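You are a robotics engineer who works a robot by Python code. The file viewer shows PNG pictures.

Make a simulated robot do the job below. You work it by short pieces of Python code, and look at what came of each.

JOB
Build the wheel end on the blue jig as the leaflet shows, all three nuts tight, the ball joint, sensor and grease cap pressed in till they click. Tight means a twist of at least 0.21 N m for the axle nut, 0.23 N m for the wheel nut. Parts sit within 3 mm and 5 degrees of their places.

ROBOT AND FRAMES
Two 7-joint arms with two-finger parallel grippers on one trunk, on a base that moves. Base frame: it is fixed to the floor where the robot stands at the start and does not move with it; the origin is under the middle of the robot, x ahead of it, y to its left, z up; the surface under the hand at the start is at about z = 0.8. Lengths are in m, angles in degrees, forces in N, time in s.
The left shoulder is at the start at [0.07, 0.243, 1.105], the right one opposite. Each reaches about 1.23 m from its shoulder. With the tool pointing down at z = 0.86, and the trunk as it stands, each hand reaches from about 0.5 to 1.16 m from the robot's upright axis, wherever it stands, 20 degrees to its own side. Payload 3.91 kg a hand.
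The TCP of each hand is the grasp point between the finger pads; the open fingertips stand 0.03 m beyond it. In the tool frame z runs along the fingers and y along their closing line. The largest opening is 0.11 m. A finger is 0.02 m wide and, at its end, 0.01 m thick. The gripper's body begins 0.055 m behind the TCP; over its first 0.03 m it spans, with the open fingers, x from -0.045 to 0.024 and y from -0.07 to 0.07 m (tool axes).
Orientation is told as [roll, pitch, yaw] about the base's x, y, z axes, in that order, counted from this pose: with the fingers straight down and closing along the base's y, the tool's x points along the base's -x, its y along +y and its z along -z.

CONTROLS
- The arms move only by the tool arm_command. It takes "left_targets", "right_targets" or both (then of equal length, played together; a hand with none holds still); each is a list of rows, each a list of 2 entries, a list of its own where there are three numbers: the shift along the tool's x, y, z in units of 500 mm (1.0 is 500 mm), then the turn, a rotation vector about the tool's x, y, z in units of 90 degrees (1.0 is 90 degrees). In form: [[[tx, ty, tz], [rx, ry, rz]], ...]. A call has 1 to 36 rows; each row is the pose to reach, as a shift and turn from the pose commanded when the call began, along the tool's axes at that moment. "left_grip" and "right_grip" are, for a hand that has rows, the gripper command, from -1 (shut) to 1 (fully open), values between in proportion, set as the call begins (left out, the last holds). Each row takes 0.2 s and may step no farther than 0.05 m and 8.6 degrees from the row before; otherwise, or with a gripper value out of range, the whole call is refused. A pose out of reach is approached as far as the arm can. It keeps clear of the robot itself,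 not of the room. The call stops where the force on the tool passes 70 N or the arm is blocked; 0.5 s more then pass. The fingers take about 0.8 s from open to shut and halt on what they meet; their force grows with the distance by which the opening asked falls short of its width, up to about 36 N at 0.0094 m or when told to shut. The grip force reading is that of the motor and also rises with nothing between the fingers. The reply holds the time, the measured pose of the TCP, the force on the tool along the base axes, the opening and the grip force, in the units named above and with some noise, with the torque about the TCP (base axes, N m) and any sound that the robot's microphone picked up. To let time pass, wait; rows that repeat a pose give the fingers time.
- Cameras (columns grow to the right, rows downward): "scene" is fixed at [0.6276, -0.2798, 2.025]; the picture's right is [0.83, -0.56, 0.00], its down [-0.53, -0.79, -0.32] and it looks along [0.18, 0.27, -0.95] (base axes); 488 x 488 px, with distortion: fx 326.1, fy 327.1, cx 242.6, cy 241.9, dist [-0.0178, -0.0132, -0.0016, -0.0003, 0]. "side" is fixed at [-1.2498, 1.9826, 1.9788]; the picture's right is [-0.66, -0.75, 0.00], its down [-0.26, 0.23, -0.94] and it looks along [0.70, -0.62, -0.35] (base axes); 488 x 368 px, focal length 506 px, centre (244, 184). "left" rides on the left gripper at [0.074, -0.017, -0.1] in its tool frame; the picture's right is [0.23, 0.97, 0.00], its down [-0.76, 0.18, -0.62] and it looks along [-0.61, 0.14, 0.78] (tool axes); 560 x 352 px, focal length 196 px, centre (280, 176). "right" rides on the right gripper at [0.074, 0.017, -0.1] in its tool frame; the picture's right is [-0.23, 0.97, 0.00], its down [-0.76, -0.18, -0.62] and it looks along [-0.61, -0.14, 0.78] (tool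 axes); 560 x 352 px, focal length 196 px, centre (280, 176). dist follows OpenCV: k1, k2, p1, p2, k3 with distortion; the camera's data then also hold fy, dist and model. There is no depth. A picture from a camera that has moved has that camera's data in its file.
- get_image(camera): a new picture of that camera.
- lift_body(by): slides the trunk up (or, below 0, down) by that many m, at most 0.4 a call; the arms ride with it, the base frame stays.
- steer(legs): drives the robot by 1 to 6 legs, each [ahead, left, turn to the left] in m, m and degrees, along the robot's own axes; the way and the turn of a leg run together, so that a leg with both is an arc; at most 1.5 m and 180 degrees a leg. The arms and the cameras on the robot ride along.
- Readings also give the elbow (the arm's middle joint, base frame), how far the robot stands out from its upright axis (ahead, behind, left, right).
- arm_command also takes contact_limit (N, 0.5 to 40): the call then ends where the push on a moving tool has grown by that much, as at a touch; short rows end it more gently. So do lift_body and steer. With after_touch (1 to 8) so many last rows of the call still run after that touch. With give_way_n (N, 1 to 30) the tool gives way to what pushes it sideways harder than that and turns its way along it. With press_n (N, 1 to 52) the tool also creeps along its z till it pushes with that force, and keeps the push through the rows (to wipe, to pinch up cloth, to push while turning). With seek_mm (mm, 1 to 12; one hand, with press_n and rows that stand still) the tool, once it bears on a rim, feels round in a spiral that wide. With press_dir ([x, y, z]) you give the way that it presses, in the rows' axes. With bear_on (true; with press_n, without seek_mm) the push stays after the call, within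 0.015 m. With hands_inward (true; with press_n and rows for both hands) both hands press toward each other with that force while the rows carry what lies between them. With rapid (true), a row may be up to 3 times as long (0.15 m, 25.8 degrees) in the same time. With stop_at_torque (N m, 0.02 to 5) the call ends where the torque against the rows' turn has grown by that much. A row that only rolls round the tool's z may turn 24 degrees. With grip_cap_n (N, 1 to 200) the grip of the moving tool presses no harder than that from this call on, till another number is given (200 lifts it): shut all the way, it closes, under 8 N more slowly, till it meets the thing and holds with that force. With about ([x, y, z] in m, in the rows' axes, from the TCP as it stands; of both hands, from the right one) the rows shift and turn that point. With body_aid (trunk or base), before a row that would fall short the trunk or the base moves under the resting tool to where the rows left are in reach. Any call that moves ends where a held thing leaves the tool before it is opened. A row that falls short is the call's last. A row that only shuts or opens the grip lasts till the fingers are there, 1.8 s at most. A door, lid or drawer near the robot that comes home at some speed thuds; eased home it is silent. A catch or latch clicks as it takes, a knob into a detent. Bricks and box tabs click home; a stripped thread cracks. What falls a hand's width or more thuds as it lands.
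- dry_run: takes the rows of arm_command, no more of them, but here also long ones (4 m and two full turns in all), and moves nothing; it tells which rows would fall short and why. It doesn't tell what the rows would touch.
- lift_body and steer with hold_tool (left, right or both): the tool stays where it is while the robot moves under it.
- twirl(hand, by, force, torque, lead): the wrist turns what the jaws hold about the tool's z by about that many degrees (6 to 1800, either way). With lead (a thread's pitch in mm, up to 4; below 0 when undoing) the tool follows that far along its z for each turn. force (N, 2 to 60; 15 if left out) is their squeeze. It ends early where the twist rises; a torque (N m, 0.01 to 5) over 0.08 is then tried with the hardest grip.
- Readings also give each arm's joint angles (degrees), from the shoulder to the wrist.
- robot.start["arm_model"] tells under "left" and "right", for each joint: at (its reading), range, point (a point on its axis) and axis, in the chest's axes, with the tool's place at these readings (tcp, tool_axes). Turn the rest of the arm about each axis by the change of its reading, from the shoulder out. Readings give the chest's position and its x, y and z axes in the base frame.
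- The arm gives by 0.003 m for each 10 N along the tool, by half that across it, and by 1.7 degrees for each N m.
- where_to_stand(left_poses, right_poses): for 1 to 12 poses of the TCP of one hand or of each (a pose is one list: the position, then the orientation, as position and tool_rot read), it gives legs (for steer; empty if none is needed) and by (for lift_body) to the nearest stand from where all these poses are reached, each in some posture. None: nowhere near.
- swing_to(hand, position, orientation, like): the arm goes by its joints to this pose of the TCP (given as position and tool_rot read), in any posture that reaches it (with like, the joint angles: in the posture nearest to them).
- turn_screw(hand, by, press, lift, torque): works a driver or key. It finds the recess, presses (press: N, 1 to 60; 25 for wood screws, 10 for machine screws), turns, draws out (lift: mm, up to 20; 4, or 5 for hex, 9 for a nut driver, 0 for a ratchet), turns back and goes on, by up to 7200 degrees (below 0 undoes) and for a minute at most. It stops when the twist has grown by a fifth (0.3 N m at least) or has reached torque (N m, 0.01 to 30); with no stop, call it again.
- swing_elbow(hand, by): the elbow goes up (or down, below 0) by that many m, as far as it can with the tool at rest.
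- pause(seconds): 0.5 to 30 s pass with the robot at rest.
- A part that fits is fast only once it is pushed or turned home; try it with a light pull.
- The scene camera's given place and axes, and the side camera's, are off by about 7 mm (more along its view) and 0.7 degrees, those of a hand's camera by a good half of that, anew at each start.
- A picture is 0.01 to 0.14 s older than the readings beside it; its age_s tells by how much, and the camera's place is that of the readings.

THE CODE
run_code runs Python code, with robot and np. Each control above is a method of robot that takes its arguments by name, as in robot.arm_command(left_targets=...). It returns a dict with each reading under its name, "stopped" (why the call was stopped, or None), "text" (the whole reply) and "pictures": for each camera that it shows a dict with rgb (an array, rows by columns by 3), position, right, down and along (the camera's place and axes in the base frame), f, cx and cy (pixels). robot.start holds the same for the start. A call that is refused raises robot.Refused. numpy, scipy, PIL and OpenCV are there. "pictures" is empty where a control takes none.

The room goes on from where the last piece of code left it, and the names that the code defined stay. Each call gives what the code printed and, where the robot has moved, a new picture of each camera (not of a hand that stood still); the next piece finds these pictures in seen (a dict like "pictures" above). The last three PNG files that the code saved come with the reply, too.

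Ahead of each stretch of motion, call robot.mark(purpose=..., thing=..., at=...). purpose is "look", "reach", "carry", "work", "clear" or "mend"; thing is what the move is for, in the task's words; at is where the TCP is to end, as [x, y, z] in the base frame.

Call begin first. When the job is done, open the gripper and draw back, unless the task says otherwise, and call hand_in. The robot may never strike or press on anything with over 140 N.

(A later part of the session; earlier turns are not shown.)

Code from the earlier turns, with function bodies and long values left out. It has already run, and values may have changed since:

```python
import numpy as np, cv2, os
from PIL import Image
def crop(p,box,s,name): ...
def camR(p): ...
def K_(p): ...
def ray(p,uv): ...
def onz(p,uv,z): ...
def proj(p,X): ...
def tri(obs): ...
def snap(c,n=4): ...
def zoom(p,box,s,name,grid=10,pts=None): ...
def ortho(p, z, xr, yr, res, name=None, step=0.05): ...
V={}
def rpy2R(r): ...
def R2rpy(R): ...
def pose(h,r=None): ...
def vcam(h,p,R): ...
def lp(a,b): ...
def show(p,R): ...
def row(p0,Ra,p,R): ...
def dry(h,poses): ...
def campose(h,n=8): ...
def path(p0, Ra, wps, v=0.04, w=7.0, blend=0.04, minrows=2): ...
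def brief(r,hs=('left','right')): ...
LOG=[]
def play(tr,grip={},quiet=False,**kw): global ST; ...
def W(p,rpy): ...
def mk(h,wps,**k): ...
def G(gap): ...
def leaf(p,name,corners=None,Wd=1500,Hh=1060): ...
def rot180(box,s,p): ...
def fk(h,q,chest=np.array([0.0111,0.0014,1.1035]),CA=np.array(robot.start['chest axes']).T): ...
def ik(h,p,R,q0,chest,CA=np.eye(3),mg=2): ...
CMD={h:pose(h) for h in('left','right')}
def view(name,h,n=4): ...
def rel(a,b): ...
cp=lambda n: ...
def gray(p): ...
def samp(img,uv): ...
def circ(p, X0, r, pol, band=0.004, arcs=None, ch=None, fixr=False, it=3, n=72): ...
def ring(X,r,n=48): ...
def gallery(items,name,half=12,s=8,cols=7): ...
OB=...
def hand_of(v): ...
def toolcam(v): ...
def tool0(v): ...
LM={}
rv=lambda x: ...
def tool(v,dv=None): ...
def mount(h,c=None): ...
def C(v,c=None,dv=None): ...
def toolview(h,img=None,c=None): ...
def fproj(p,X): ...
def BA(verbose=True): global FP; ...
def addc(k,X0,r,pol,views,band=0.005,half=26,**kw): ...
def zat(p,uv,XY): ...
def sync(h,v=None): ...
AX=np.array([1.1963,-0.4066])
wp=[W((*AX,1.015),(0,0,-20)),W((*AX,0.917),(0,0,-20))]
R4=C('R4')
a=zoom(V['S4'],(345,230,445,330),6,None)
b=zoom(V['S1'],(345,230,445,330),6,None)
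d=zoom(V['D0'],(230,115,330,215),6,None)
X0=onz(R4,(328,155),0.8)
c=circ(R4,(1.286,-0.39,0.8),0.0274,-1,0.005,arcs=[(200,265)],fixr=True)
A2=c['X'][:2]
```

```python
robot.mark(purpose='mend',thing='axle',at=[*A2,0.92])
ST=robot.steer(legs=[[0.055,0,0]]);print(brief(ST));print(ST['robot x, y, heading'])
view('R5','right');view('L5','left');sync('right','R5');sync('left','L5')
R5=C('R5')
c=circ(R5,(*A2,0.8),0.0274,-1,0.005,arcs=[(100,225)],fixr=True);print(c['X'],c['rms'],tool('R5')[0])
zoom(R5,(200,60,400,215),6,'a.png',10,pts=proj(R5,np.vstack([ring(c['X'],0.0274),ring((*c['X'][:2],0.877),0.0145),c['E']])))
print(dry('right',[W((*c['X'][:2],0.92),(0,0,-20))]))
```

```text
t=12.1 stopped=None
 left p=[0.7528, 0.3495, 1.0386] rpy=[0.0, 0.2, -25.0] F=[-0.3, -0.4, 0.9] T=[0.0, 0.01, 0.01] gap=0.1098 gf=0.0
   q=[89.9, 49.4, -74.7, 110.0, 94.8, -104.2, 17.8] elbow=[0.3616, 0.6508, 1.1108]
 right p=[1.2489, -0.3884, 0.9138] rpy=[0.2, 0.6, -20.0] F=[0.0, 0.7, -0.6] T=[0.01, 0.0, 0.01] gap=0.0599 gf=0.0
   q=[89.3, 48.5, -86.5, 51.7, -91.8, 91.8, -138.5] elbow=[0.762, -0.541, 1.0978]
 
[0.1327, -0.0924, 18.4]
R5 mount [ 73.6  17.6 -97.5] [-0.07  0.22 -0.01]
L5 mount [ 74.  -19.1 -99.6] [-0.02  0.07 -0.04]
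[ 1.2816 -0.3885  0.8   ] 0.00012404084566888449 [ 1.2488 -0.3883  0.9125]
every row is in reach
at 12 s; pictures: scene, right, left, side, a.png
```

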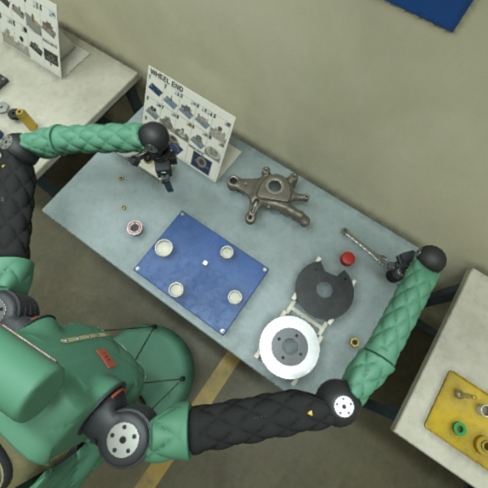

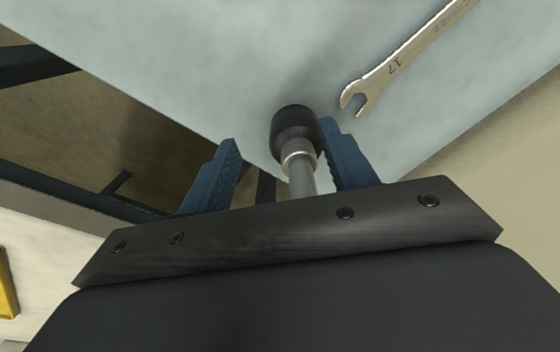

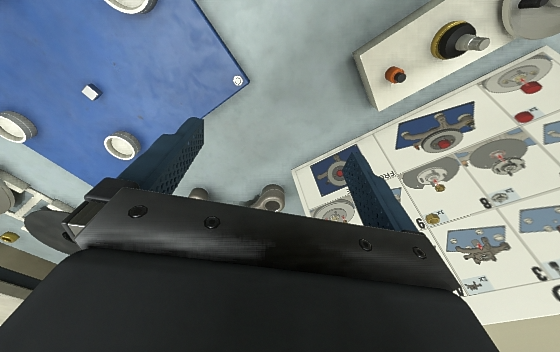

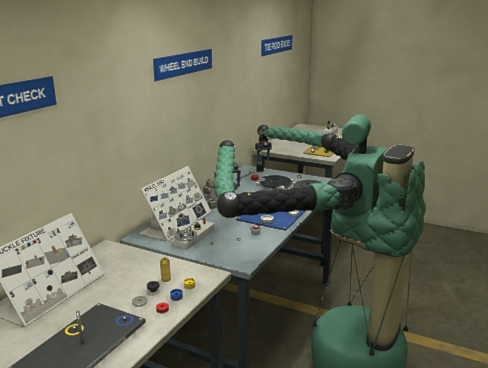

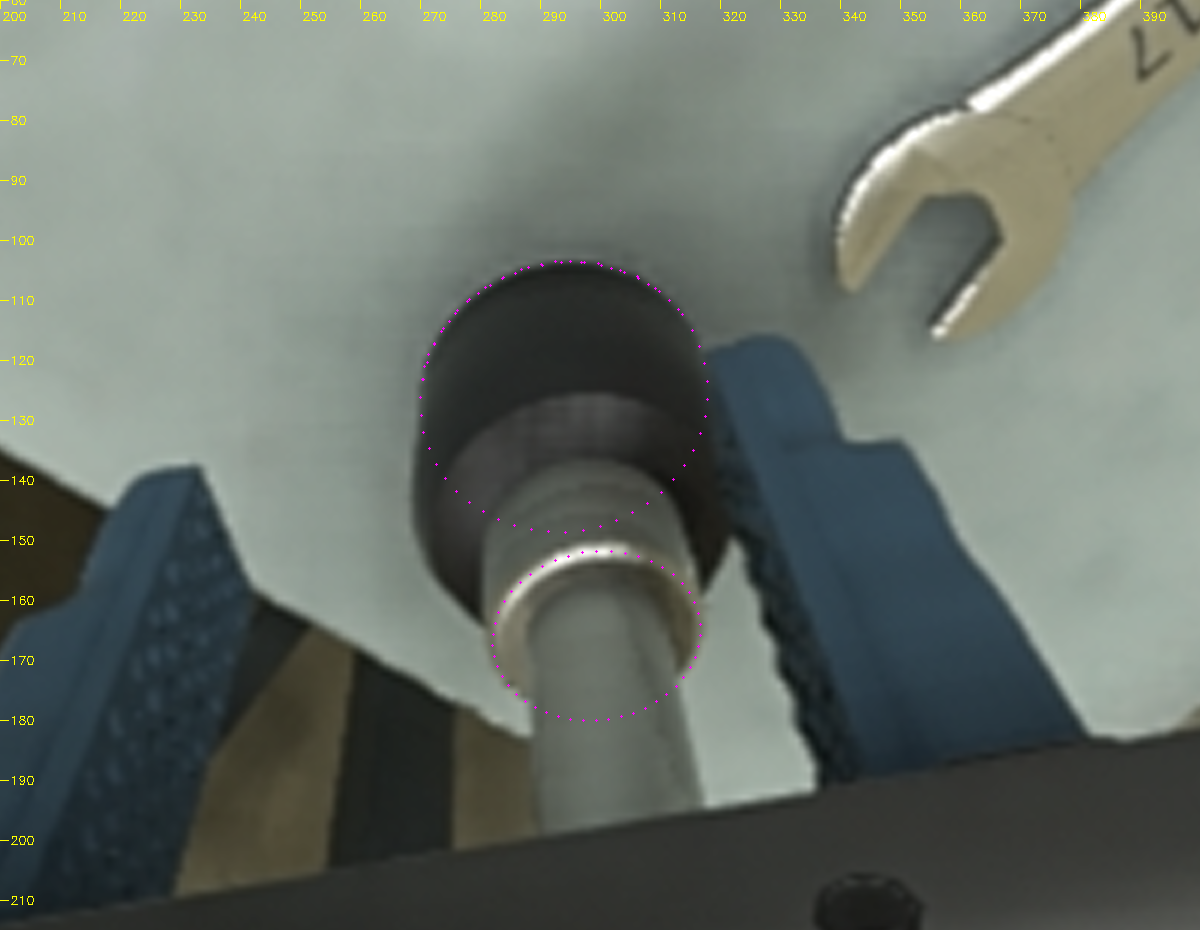

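```python
A2=np.array([1.2818,-0.3886])
robot.mark(purpose='reach',thing='axle',at=[*A2,0.917])
r=play({'right':mk('right',[W((*A2,0.917),(0,0,-20))],v=0.015)})
view('R6','right');R6=C('R6')
c=circ(R6,(*A2,0.8),0.0274,-1,0.005,arcs=[(100,225)],fixr=True);p,R=tool('R6');print(c['X'],c['rms'],p,R2rpy(R),R.T@(c['X']+[0,0,0.117]-p))
zoom(R6,(200,60,400,215),6,'a.png',10,pts=proj(R6,np.vstack([ring(c['X'],0.0274),ring((*c['X'][:2],0.877),0.0145),c['E']])))
```

```text
t=13.3 stopped=None
 right p=[1.282, -0.3906, 0.9175] rpy=[0.2, -0.1, -20.0] F=[-0.5, 0.2, -0.3] T=[0.01, 0.02, -0.01] gap=0.0599 gf=0.0
   q=[89.9, 43.4, -86.6, 41.3, -92.5, 91.5, -143.8] elbow=[0.7828, -0.4977, 1.1025]
 right joints allow a turn about the tool's z of: [310.0, -20.0]
   meas-cmd right [ 0.2 -2.   0.5] [ 0.15 -0.16  0.  ]
R6 mount [  73.2   18.4 -101.2] [-0.01  0.22 -0.07]
[ 1.283  -0.3895  0.8   ] 1.3649697780282466e-05 [ 1.2822 -0.3902  0.9181] [  0.1624  -0.0696 -19.9758] [-0.0005  0.001   0.0011]
at 13 s; pictures: scene, right, side, a.png
```

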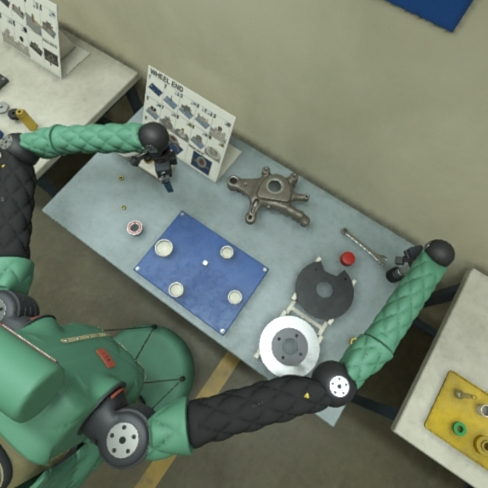

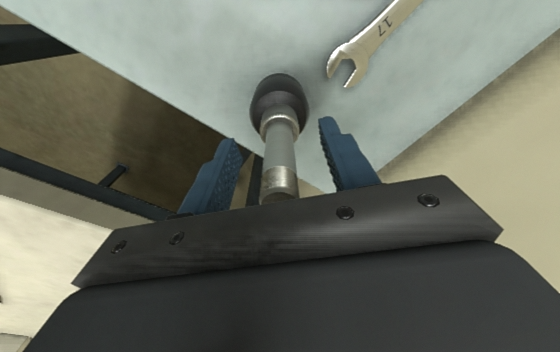

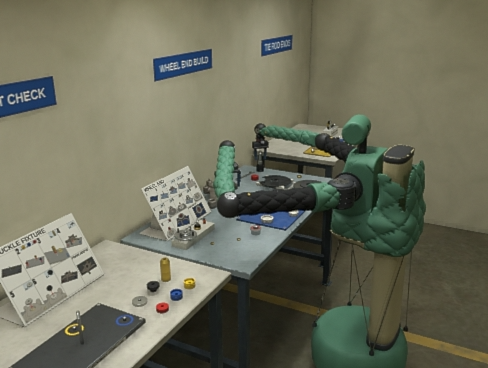

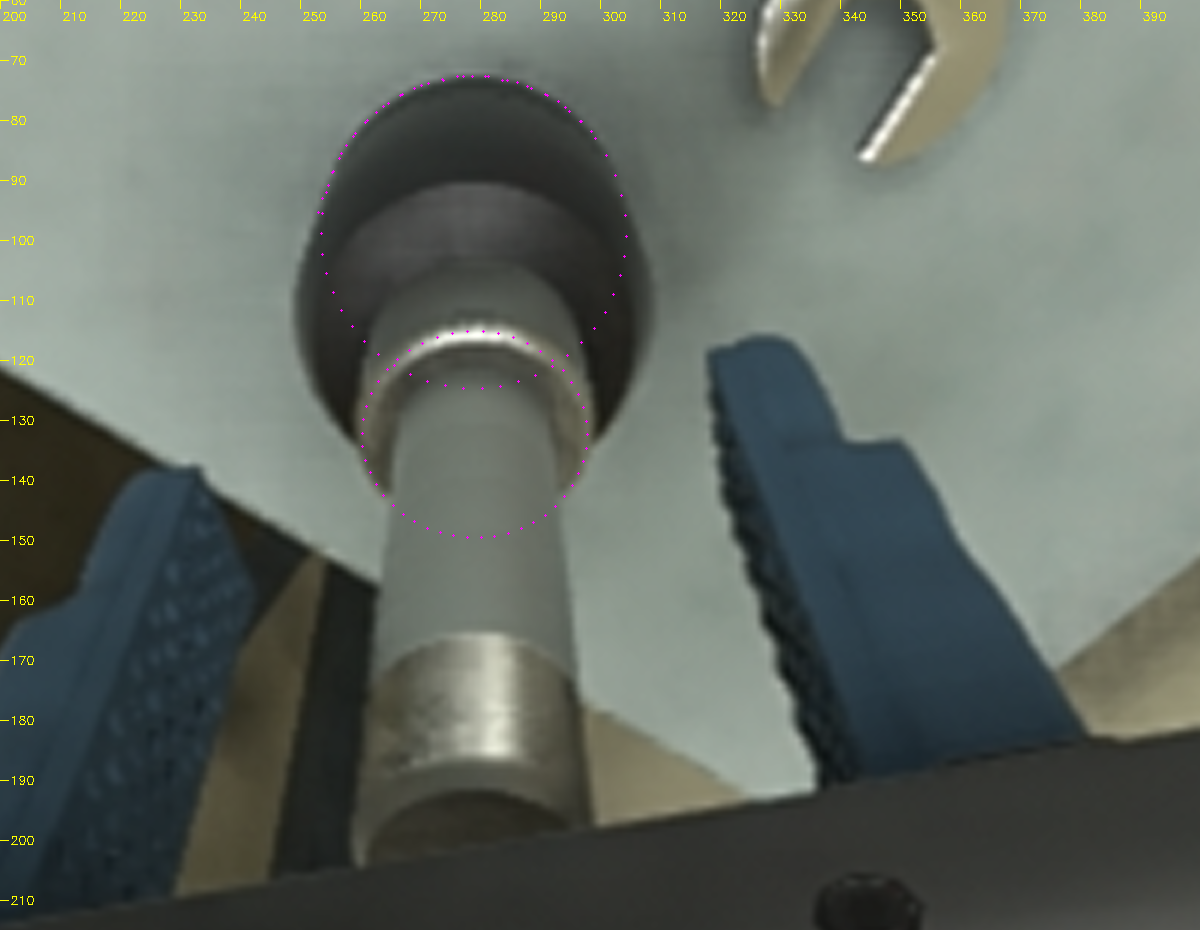

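```python
def hold(h,n=1): return [CMD[h]]*n
r=play({'right':hold('right')},grip={'right':-1})
PG=LM['peg'].copy()
robot.mark(purpose='carry',thing='axle',at=[PG[0],PG[1],0.93])
r=play({'right':mk('right',[W((1.275,-0.385,0.99),(0,0,-20)),W((0.745,0.03,0.975),(0,0,-20))],v=0.04,blend=0.04)})
view('R7','right');view('L7','left');view('S7','scene',8)
R7=C('R7');L7=C('L7')
zoom(R7,(100,0,500,215),3.5,'a.png',20,pts=proj(R7,[LM[k] for k in LM]))
zoom(L7,(0,0,300,200),4.5,'b.png',20,pts=proj(L7,[LM[k] for k in LM]))
```

```text
t=14.4 stopped=None
 right p=[1.283, -0.3892, 0.9169] rpy=[0.1, -0.1, -20.0] F=[1.5, 2.1, 1.6] T=[-0.03, 0.03, 0.0] gap=0.0196 gf=35.9
   q=[89.9, 43.3, -86.6, 41.2, -92.5, 91.4, -143.8] elbow=[0.7818, -0.4947, 1.1024]
 right joints allow a turn about the tool's z of: [310.0, -20.0]
   meas-cmd right [ 1.2 -0.6 -0.1] [ 0.06 -0.13  0.  ]
t=19.4 stopped=None
 right p=[0.7454, 0.0282, 0.9754] rpy=[0.0, -0.1, -20.0] F=[0.6, -0.8, -11.3] T=[0.02, 0.01, -0.01] gap=0.0196 gf=36.1
   q=[92.7, 40.5, -84.1, 122.5, -84.9, 95.2, -59.4] elbow=[0.7888, -0.4713, 1.1233]
 right joints allow a turn about the tool's z of: [230.0, -110.0]
   meas-cmd right [ 0.4 -1.8  0.4] [-0.03 -0.09 -0.  ]
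R7 mount [ 74.8  17.3 -98.8] [-0.02  0.24 -0.14]
L7 mount [  72.6  -17.  -102.2] [ 0.08  0.05 -0.03]
at 19 s; pictures: scene, right, side, a.png, b.png
```

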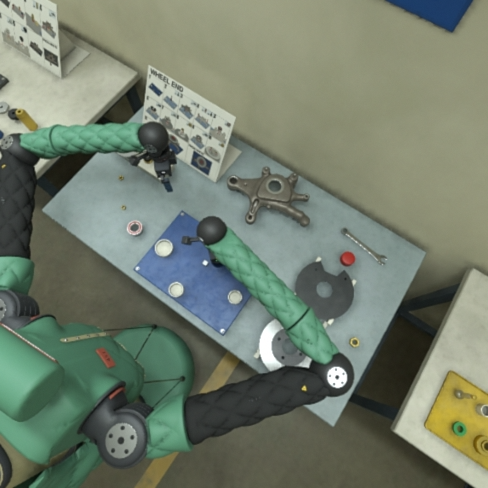

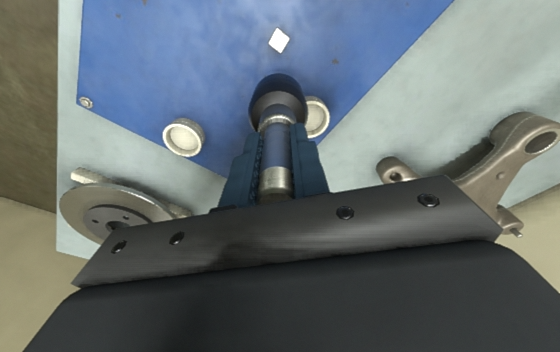

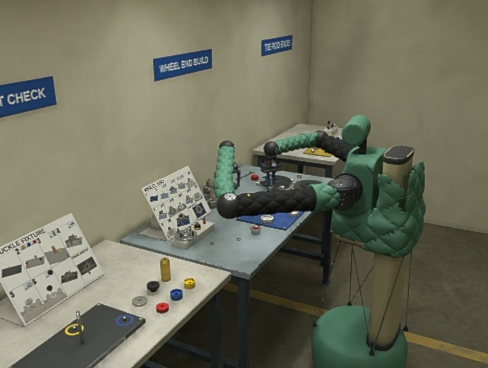

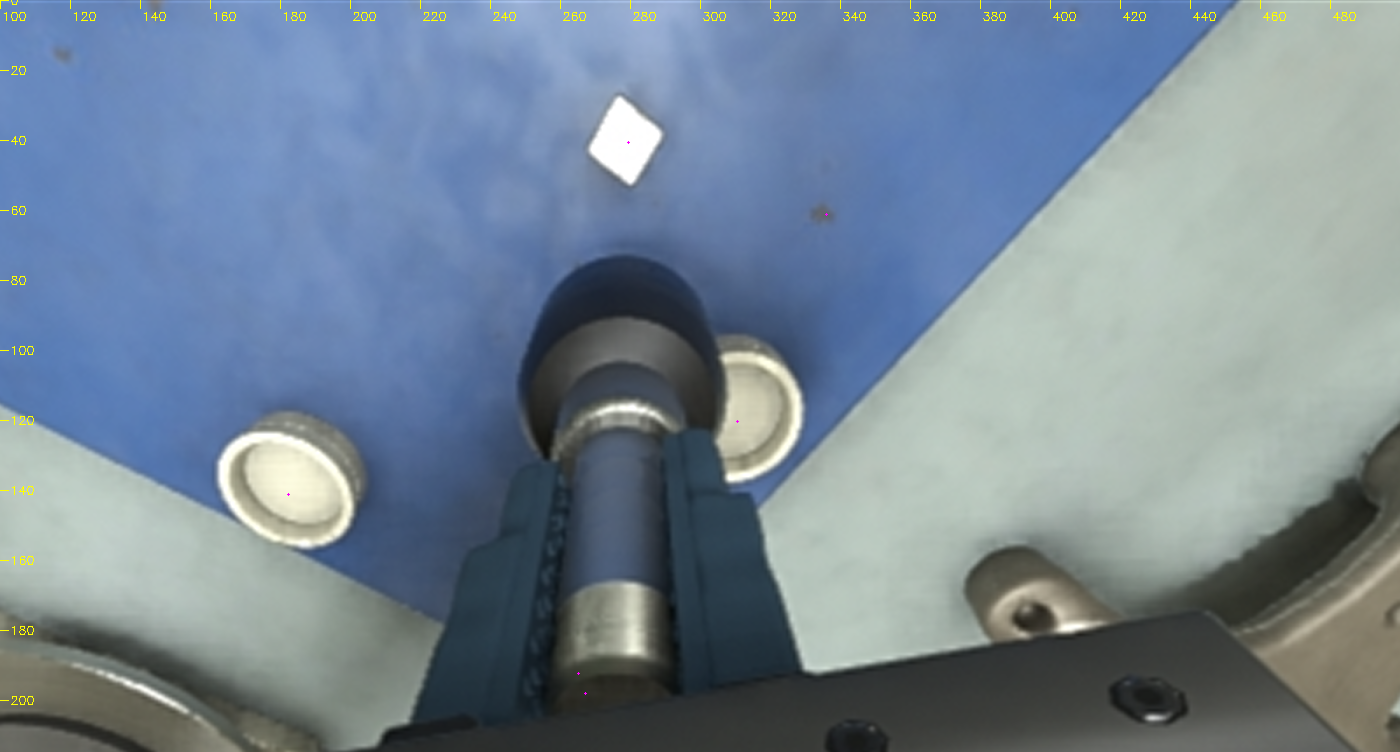

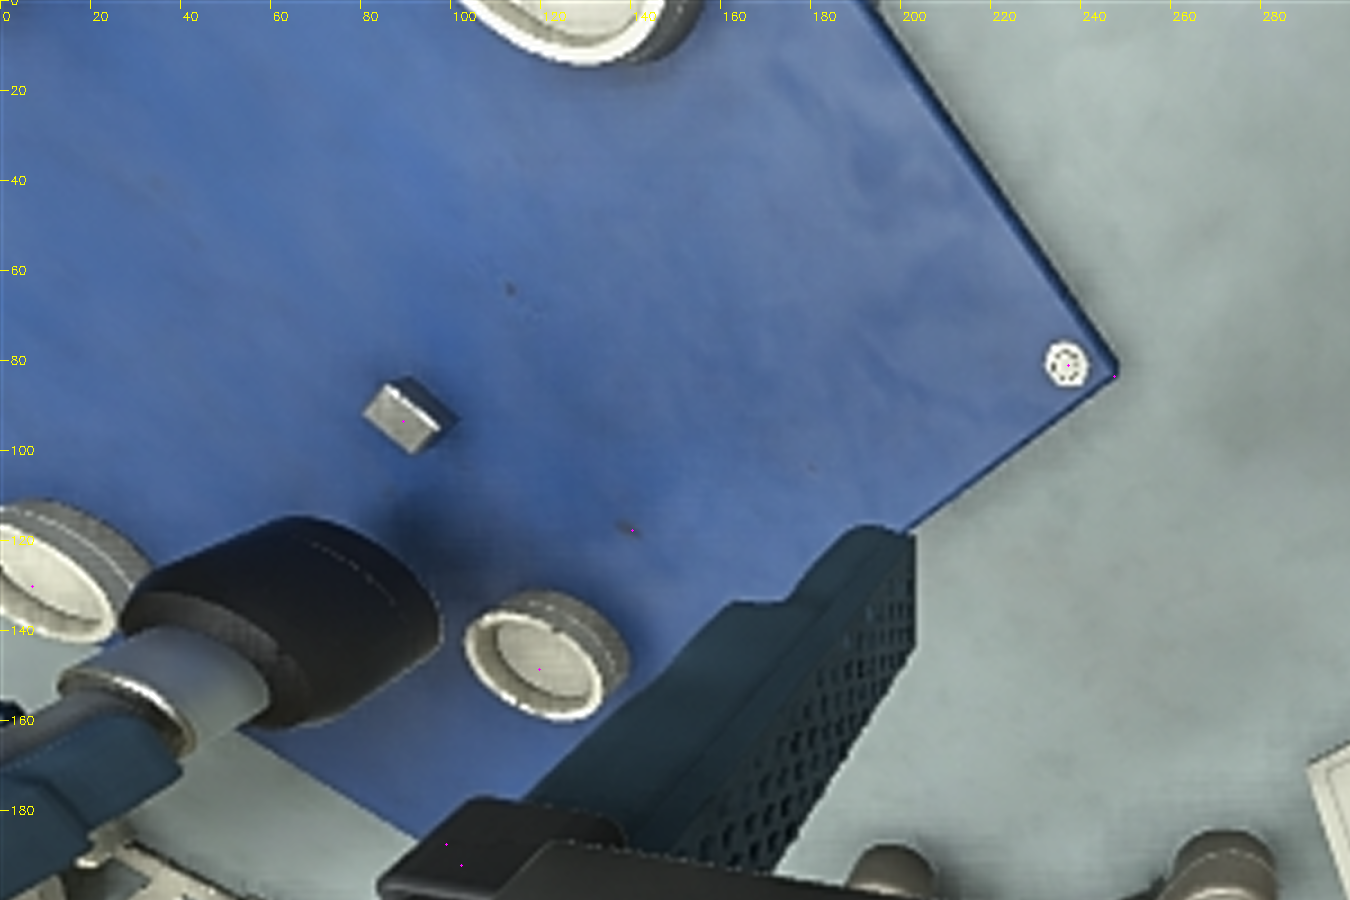

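```python
def blob(p,uv,rad,pol=1,ch=None):
    img=gray(p) if ch is None else (p['rgb'].astype(np.float32)@np.array(ch,np.float32))
    u,v=uv
    for i in range(3):
        x0,y0=max(0,int(round(u))-rad),max(0,int(round(v))-rad);a=img[y0:int(round(v))+rad+1,x0:int(round(u))+rad+1]*pol
        bg=np.median(np.r_[a[0],a[-1],a[:,0],a[:,-1]]);w=np.clip(a-bg,0,None);w=np.clip(w/w.max()-0.25,0,0.35)
        yy,xx=np.mgrid[:a.shape[0],:a.shape[1]];u=x0+(w*xx).sum()/w.sum();v=y0+(w*yy).sum()/w.sum()
    return (u,v)
def cross(pts):
    P=np.c_[np.array(pts,float),np.ones(4)];x=np.cross(np.cross(P[0],P[2]),np.cross(P[1],P[3]));return tuple(x[:2]/x[2])
OB['peg']['R7']=cross([(277,26.3),(289.9,38.2),(280.3,53.6),(267.6,42.5)])
OB['peg']['L7']=cross([(80.2,91.8),(86.6,84.8),(97.8,94.3),(91.4,101)])
OB['spot']['R7']=blob(V['R7'],(335,61),6,-1,[0,0,1]);OB['spot']['L7']=blob(V['L7'],(139.5,117.5),5,-1,[0,0,1])
OB['sFL']['L7']=blob(V['L7'],(237,81),8,1,[1,0,0])
OB['sNR']={'R7':blob(V['R7'],(86,102),9,1,[1,0,0]),'S3':blob(V['S3'],(222,330),3,1,[1,0,0])}
OB['spot2']={'R7':blob(V['R7'],(118,15.5),6,-1,[0,0,1]),'L3':None};del OB['spot2']
its=[]
addc('cupR',LM['cupR'],0.0253,1,['R7'],band=0.003,ch=[1,0,0]);addc('cupF',LM['cupF'],0.0247,1,['L7'],band=0.003,ch=[1,0,0])
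OB['kball']['R7']=(540.5,143)
its+=[(k+' '+v,V[v],OB[k][v]) for k in OB for v in('R7','L7') if v in OB[k]]
gallery(its,'a.png',half=26,s=5,cols=5)
SAMEZ=[['sFL','sFR','sNR'],['cFL','cFR','spot'],['shR','shL','shTipR','shInR'],['rackFR','rackNR'],['dhF','dhL','dhN','dhR'],['cupF','cupR','cupN','cupL']]
BA()
p,R=tool('R7');R7=C('R7');L7=C('L7')
X0=p+R@np.array([0,0,0.1175])
c=circ(R7,X0,0.0274,-1,0.003,arcs=[(105,220)],fixr=True);print(c['X'],c['rms'],R.T@(c['X']-p))
c2=circ(L7,X0,0.0274,-1,0.004,arcs=[(30,180)],fixr=True);print(c2['X'],c2['rms'],R.T@(c2['X']-p))
print(p,R2rpy(R),CMD['right'][0])
```

```text
cupR R7 [ 0.7238 -0.117   0.8319] 0.0253 rms 0.1 72
cupF L7 [0.7944 0.0434 0.8313] 0.0247 rms 0.18 71
  big S3 sNR [0.8 0.4]
finger left [[-0.0, 0.3], [0.2, -0.5], [0.2, -0.5], [-0.2, 1.1]]
finger right [[-0.1, 0.0], [0.2, 0.3], [-0.0, 0.2], [-0.2, -0.3]]
left [ 0.25  1.59 -0.63  0.21 -0.13 -0.18] +- [0.88 0.46 1.53 0.19 0.11 0.11]
right [-6.31 -0.55  1.6  -0.16  0.09  0.15] +- [0.83 0.41 1.51 0.17 0.12 0.09]
scene [  6.7    1.42 -12.12  -0.05   0.62  -0.03] +- [5.13 4.57 2.17 0.2  0.22 0.1 ]
side [ 0.  0.  0.  0. -0.  0.] +- [ 6.   6.  12.   0.6  0.6  0.6]
fp [-0.35  0.56 -0.1 ] cost 26.8
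L0 [-0.07 -0.12  0.34 -0.06 -0.02 -0.05] cam-read [1.3 0.5 0.5]
L3 [-0.11 -0.13 -0.19  0.01  0.03 -0.  ] cam-read [-0.3 -0.6 -0.1]
L7 [ 0.09  0.01 -0.15  0.02 -0.01  0.07] cam-read [ 0.8 -0.1  2. ]
R1 [ 0.18  0.12  0.08  0.03 -0.05  0.  ] cam-read [ 0.8  0.3 -1.8]
R2 [-0.26 -0.21  0.19 -0.06  0.03 -0.01] cam-read [ 0.4  0.8 -0.7]
R3 [-0.03 -0.02 -0.23  0.01 -0.01 -0.03] cam-read [0.2 0.3 0.6]
R7 [ 0.16  0.44 -0.05  0.03 -0.02  0.01] cam-read [-1.3  0.3 -1.3]
sFL [0.7336 0.2862 0.8138] [0.9 0.5 1.8]
sFR [ 0.8791 -0.0902  0.8138] [1.1 0.7 1.8]
cFL [0.7404 0.3002 0.8111] [1.  1.  1.8]
cFR [ 0.8948 -0.0968  0.8111] [1.1 0.8 1.8]
spot [0.7555 0.1009 0.8112] [0.9 0.5 1.8]
peg [0.7024 0.0574 0.8215] [0.8 0.6 1.8]
shR [ 1.1117 -0.293   0.8237] [1.3 0.9 2.9]
shL [ 1.0401 -0.2016  0.8237] [1.8 0.9 2.9]
anut [ 0.9946 -0.4941  0.812 ] [1.2 1.4 2.5]
span [ 1.2421 -0.1382  0.807 ] [2.7 1.9 4.2]
sens [0.7653 0.5045 0.8625] [1.4 1.3 3.1]
rackFR [0.8184 0.4929 0.8351] [1.6 1.1 2.8]
rackNR [0.7345 0.4608 0.8351] [1.2 0.9 2.8]
kball [0.9792 0.2834 0.8482] [1.3 0.8 2. ]
cupF [0.7941 0.0447 0.832 ] [0.9 0.5 1.7]
cupR [ 0.724  -0.1166  0.832 ] [0.9 0.7 1.7]
cupN [0.5578 0.0286 0.832 ] [0.9 1.1 1.7]
cupL [0.6003 0.1958 0.832 ] [0.9 0.7 1.7]
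dhF [ 0.8305 -0.3543  0.8357] [1.1 1.  2. ]
dhL [ 0.7721 -0.3287  0.8357] [1. 1. 2.]
dhN [ 0.7465 -0.3869  0.8357] [1.2 1.1 2. ]
dhR [ 0.8048 -0.4125  0.8357] [1.1 1.2 2. ]
shTipR [ 1.1301 -0.2631  0.8237] [1.4 0.9 2.9]
shInR [ 1.0906 -0.2662  0.8237] [1.2 0.9 2.9]
tabNR [ 0.7626 -0.6712  0.7932] [1.5 2.3 3.2]
sNR [ 0.6216 -0.1935  0.8139] [1.1 1.4 1.8]
[0.7449 0.0287 0.8572] 8.17219129025e-05 [ 0.     -0.0001  0.1175]
[0.7453 0.0287 0.8572] 0.00013813784320530938 [-0.0003  0.0001  0.1175]
[0.7449 0.0288 0.9747] [  0.0004  -0.0613 -19.9232] [0.745 0.03  0.975]
at 19 s; pictures: a.png
```

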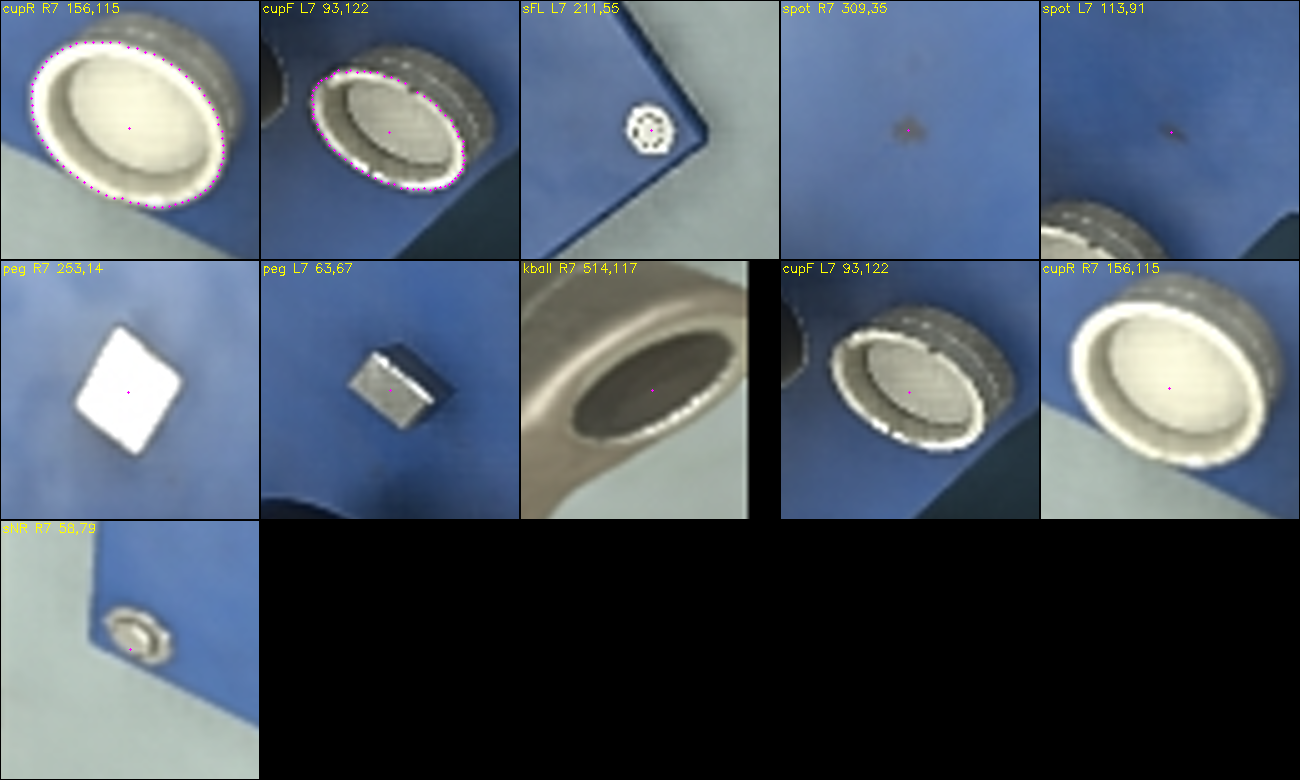

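```python
OB['sNR']['R7']=(86.3,102.3);BA(False)
PG=LM['peg'].copy();print(PG)
sync('right','R7')
robot.mark(purpose='carry',thing='axle',at=[PG[0],PG[1],0.928])
r=play({'right':mk('right',[W((PG[0],PG[1],0.958),(0,0,-20)),W((PG[0],PG[1],0.945),(0,0,-20))],v=0.02,blend=0.01)})
view('R8','right');view('L8','left')
p,R=tool('R8');L8=C('L8');X0=p+R@np.array([0,0,0.1175])
c2=circ(L8,X0,0.0274,-1,0.004,arcs=[(20,160)],fixr=True);print(p,c2['X'],c2['rms'])
print(onz(L8,blob(V['L8'],(139.5,117.5),5,-1,[0,0,1]),LM['spot'][2])-LM['spot'],onz(L8,blob(V['L8'],(237,81),8,1,[1,0,0]),LM['sFL'][2])-LM['sFL'])
```

```text
finger left [[-0.0, 0.3], [0.1, -0.5], [0.2, -0.5], [-0.1, 1.2]]
finger right [[-0.1, -0.0], [0.2, 0.2], [-0.0, 0.2], [-0.2, -0.3]]
left [ 0.    1.6  -0.55  0.28 -0.11 -0.18] +- [0.86 0.45 1.51 0.18 0.11 0.11]
right [-6.54 -0.21  1.64 -0.13 -0.03  0.08] +- [0.82 0.4  1.5  0.17 0.12 0.09]
scene [  6.97   1.56 -11.72  -0.06   0.61  -0.01] +- [5.15 4.56 2.16 0.2  0.22 0.1 ]
side [ 0.  0. -0. -0. -0.  0.] +- [ 6.   6.  12.   0.6  0.6  0.6]
fp [-0.36  0.5  -0.13] cost 22.4
[0.7023 0.0571 0.8208]
t=20.8 stopped=None
 right p=[0.7026, 0.0579, 0.9432] rpy=[0.0, -0.1, -20.0] F=[0.2, 0.2, -12.9] T=[-0.01, -0.01, 0.0] gap=0.0196 gf=36.0
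   q=[90.8, 36.6, -85.9, 125.0, -87.4, 93.4, -53.2] elbow=[0.802, -0.4347, 1.1071]
 right joints allow a turn about the tool's z of: [220.0, -110.0]
   meas-cmd right [ 0.3  0.8 -1.8] [-0.03 -0.09 -0.  ]
R8 mount [ 71.8  16.6 -99.9] [ 0.    0.15 -0.06]
L8 mount [  72.7  -17.  -102.1] [ 0.08  0.05 -0.02]
[0.7032 0.0571 0.9432] [0.7029 0.0571 0.8257] 0.00012496709200783378
[-0.0062 -0.0025  0.    ] [-0.0003 -0.      0.    ]
at 21 s; pictures: scene, right, side
```

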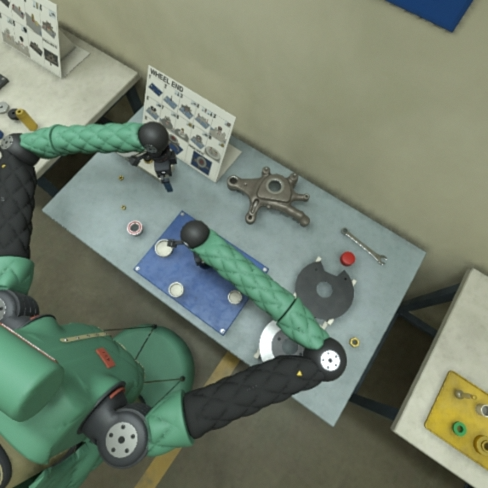

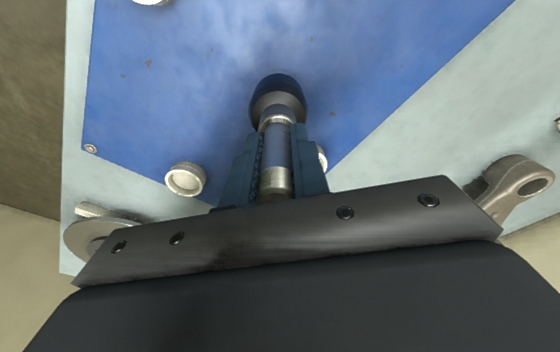

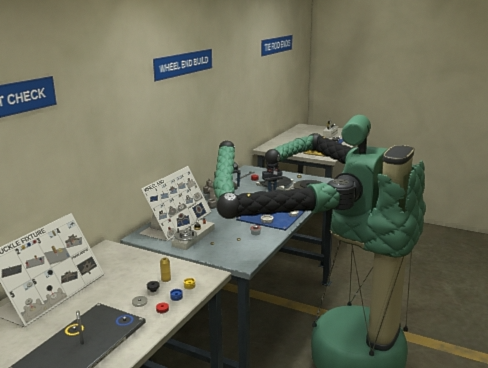

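```python
def line(h,d,step=0.003,dR=None):
    p,R=CMD[h];d=np.array(d,float);n=max(1,int(np.ceil(np.linalg.norm(d)/step)))
    if dR is not None: n=max(n,int(np.ceil(np.linalg.norm(dR)/3)))
    return [(p+d*(i+1)/n,R if dR is None else rv(np.array(dR)*(i+1)/n)@R) for i in range(n)]
r=play({'right':line('right',(-0.0005,0,-0.022),0.002)},contact_limit=10)
```

```text
t=22.4 stopped=stopped in row 5 (right hand): the force on the tool changed by as much as was asked; the commanded pose now lies on the row's line, as far along as the tool got
 right p=[0.7042, 0.059, 0.9403] rpy=[-0.2, -0.3, -20.0] F=[0.8, -0.4, -11.5] T=[0.0, -0.02, 0.01] gap=0.0196 gf=36.1
   q=[90.7, 36.3, -86.0, 124.8, -87.7, 93.6, -53.1] elbow=[0.7994, -0.4321, 1.1088]
 right joints allow a turn about the tool's z of: [220.0, -110.0] | stopped in row 5 (right hand): the force on the tool changed by as much as was asked; the commanded pose now lies on the row's line, as far along as the tool got
   meas-cmd right [0. 0. 0.] [0. 0. 0.]
at 22 s; pictures: scene, side
```

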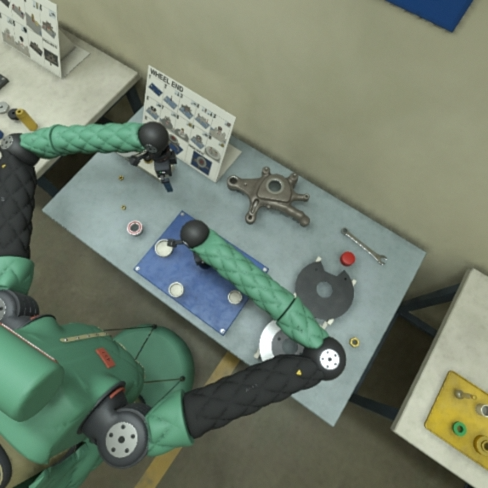

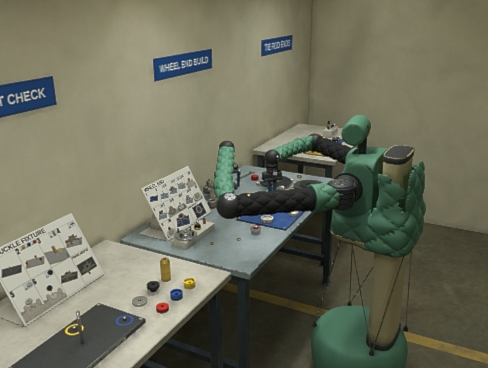

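```python
view('R9','right');view('L9','left')
p,R=tool('R9');L9=C('L9');X0=p+R@np.array([0,0,0.1175])
for z in(0.821,0.823):
    c2=circ(L9,(*X0[:2],z),0.0274,-1,0.004,arcs=[(20,160)],fixr=True);print(p,c2['X'],c2['rms'])
print(onz(L9,blob(V['L9'],(237,81),8,1,[1,0,0]),LM['sFL'][2])-LM['sFL'])
R9=C('R9')
c=circ(R9,LM['cupR'],0.0253,1,0.003,ch=[1,0,0]);print(c['X']-LM['cupR'])
u=proj(R9,LM['spot'])[0];print(onz(R9,blob(V['R9'],u,6,-1,[0,0,1]),LM['spot'][2])-LM['spot'])
u=proj(R9,LM['sNR'])[0];print(onz(R9,blob(V['R9'],u,6,1,[1,0,-0.5]),LM['sNR'][2])-LM['sNR'])
zoom(L9,(0,40,160,170),8,'a.png',10,pts=proj(L9,np.vstack([ring(PG,0.0274)])))
```

```text
R9 mount [ 74.2  16.3 -99.9] [0.06 0.11 0.01]
L9 mount [  72.7  -17.  -102.1] [ 0.09  0.04 -0.03]
[0.7037 0.0584 0.9403] [0.7033 0.0559 0.821 ] 0.00018121099265951124
[0.7037 0.0584 0.9403] [0.7032 0.0577 0.823 ] 0.0002270176734714604
[-0.0003 -0.0002  0.    ]
[0.     0.0002 0.    ]
[-0.0003 -0.0008  0.    ]
[0.0003 0.0008 0.    ]
at 22 s; pictures: a.png
```

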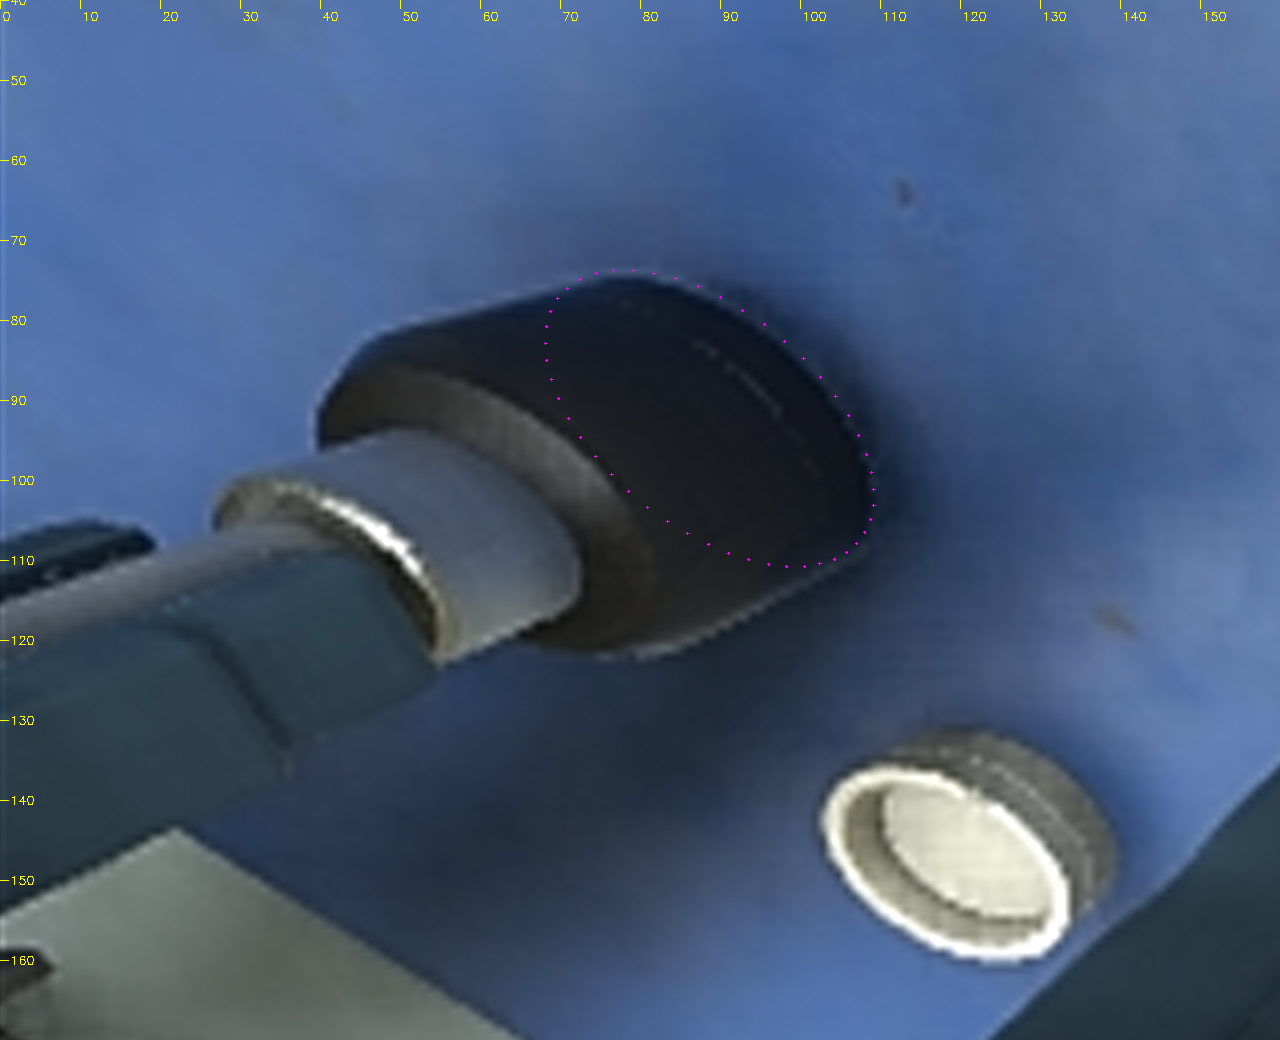

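```python
sync('right','R9');p,R=CMD['right']
robot.mark(purpose='work',thing='axle',at=[PG[0],PG[1],0.928])
d=np.array([-0.001,-0.0008,0])
tr=[(p+d,R)]*2+[(p+d,R@rv([0,0,2.8*(i+1)])) for i in range(34)]
r=play({'right':tr},press_n=5,stop_at_torque=0.15)
```

```text
t=27.3 stopped=stopped in row 23 (right hand): the torque grew by the amount asked; the commanded pose is now the measured one
 right p=[0.7016, 0.0578, 0.9372] rpy=[0.0, 0.1, -72.3] F=[0.7, 0.0, -12.7] T=[0.0, 0.01, -0.01] gap=0.0196 gf=36.2
   q=[90.0, 36.6, -85.8, 125.2, -88.2, 93.3, -0.8] elbow=[0.8017, -0.4329, 1.1]
 right joints allow a turn about the tool's z of: [170.0, -170.0] | stopped in row 23 (right hand): the torque grew by the amount asked; the commanded pose is now the measured one
   meas-cmd right [0. 0. 0.] [0. 0. 0.]
at 27 s; pictures: scene, right, side
```

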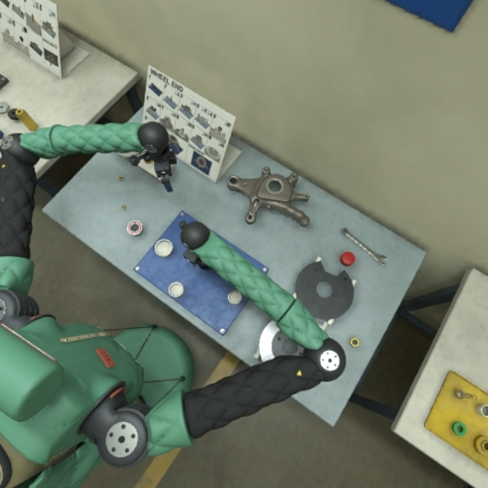

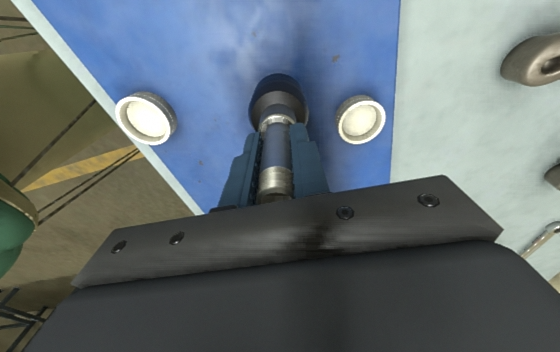

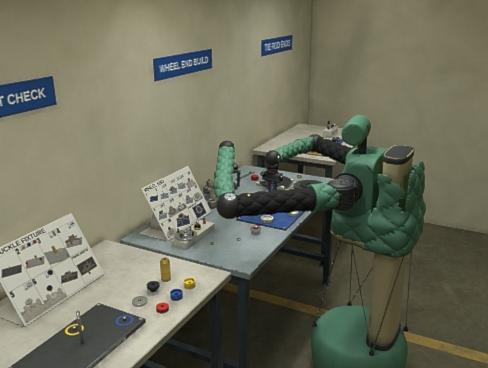

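```python
p,R=CMD['right']
tr=[(p+np.array([0,0,-0.002*(i+1)]),R@rv([0,0,-min(3,1.5*(i+1))])) for i in range(9)]
r=play({'right':tr},contact_limit=14)
view('R10','right');view('L10','left')
p,R=tool('R10');L10=C('L10');X0=p+R@np.array([0,0,0.1175]);print(X0)
zoom(L10,(0,40,160,170),8,'a.png',10,pts=proj(L10,np.vstack([ring((*PG[:2],0.8105),0.0274)])))
```

```text
t=29.3 stopped=stopped in row 8 (right hand): the force on the tool changed by as much as was asked; the commanded pose now lies on the row's line, as far along as the tool got
 right p=[0.7018, 0.0586, 0.9298] rpy=[0.0, 0.1, -69.3] F=[-0.3, 0.0, -11.5] T=[-0.08, 0.03, 0.01] gap=0.0196 gf=35.7
   q=[89.4, 36.6, -86.0, 125.1, -88.9, 93.1, -3.8] elbow=[0.7978, -0.4338, 1.0986]
 right joints allow a turn about the tool's z of: [170.0, -160.0] | stopped in row 8 (right hand): the force on the tool changed by as much as was asked; the commanded pose now lies on the row's line, as far along as the tool got
   meas-cmd right [0. 0. 0.] [0. 0. 0.]
R10 mount [ 73.9  16.2 -98.8] [ 0.02  0.13 -0.08]
L10 mount [  72.6  -17.  -102.1] [ 0.09  0.04 -0.03]
[0.7009 0.0586 0.8117]
at 29 s; pictures: scene, right, side, a.png
```

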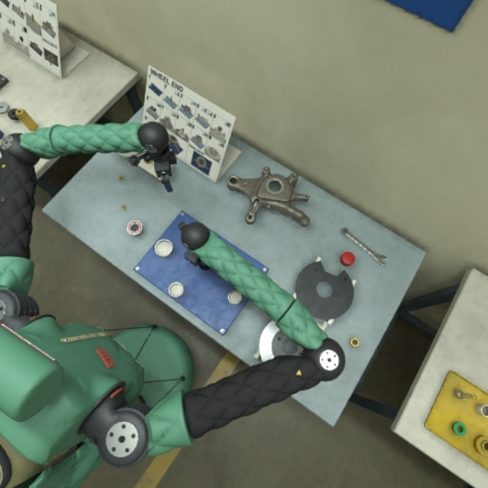

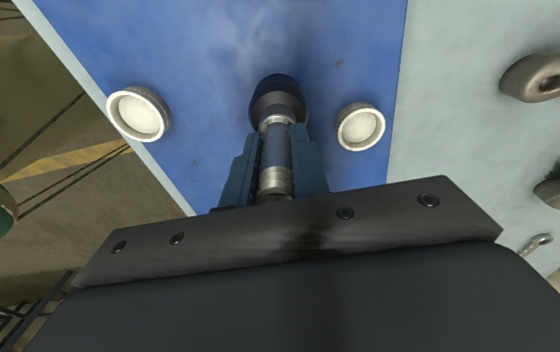

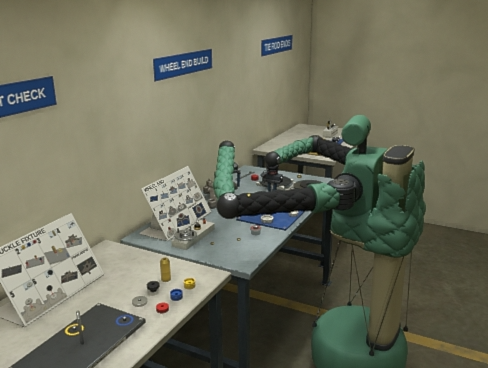

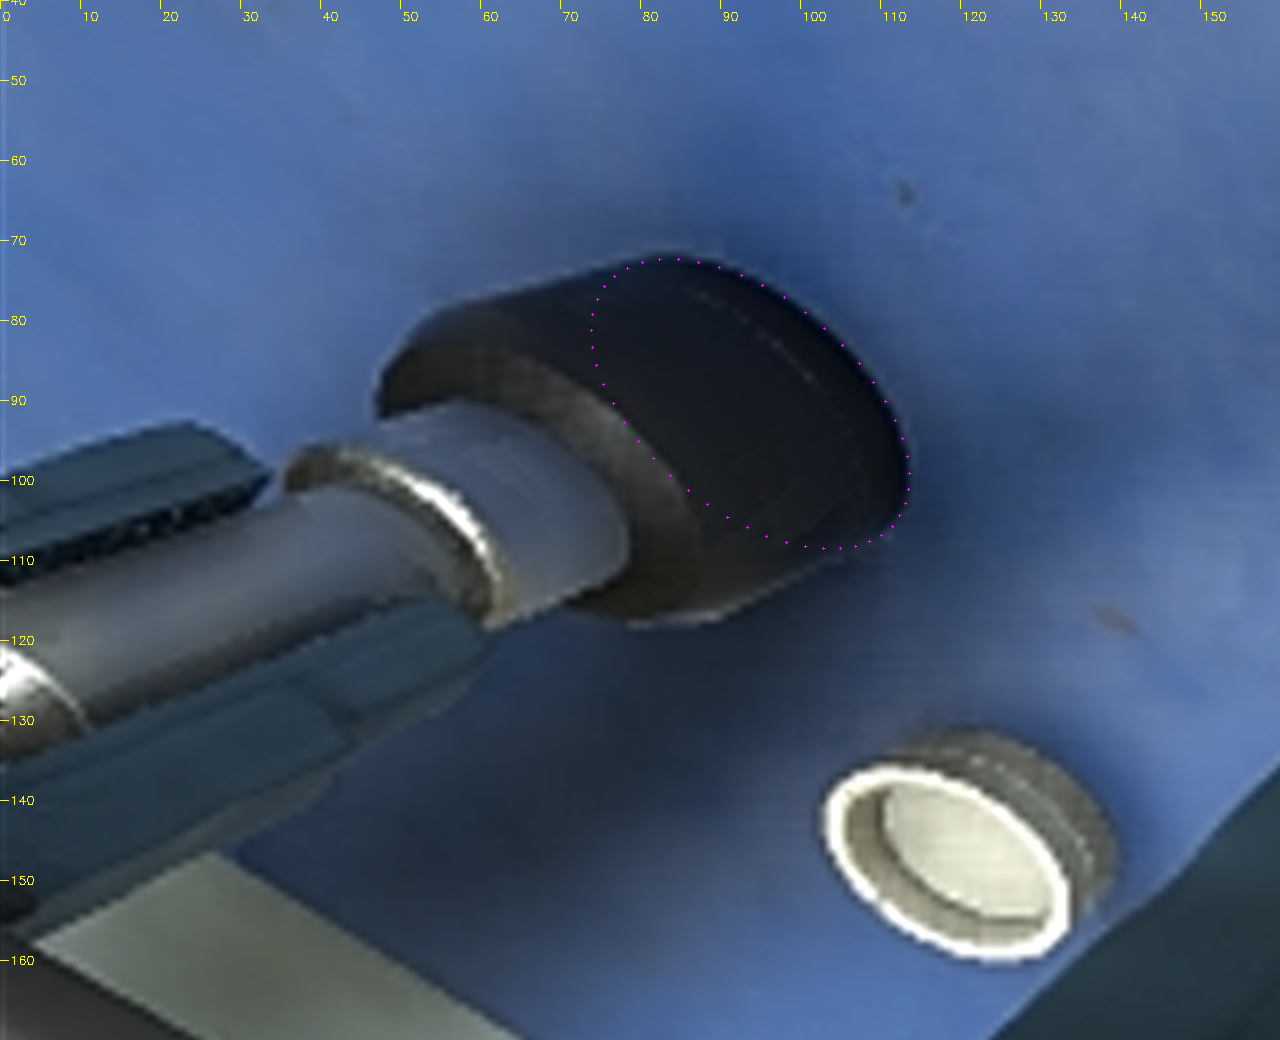

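```python
view('S10','scene',10)
S=C('S10')
a=ortho(S,0.86,(0.9,1.24),(-0.06,0.34),0.0004,'a.png',0.02)
b=zoom(V['R7'],(360,100,560,250),7,'b.png',10)
a1=zoom(V['L0'],(70,125,230,205),7,None,10);a2=zoom(V['R2'],(260,115,420,195),7,None,10)
Image.fromarray(np.vstack([a1,a2])).save('c.png')
```

```text
at 29 s; pictures: a.png, b.png, c.png
```

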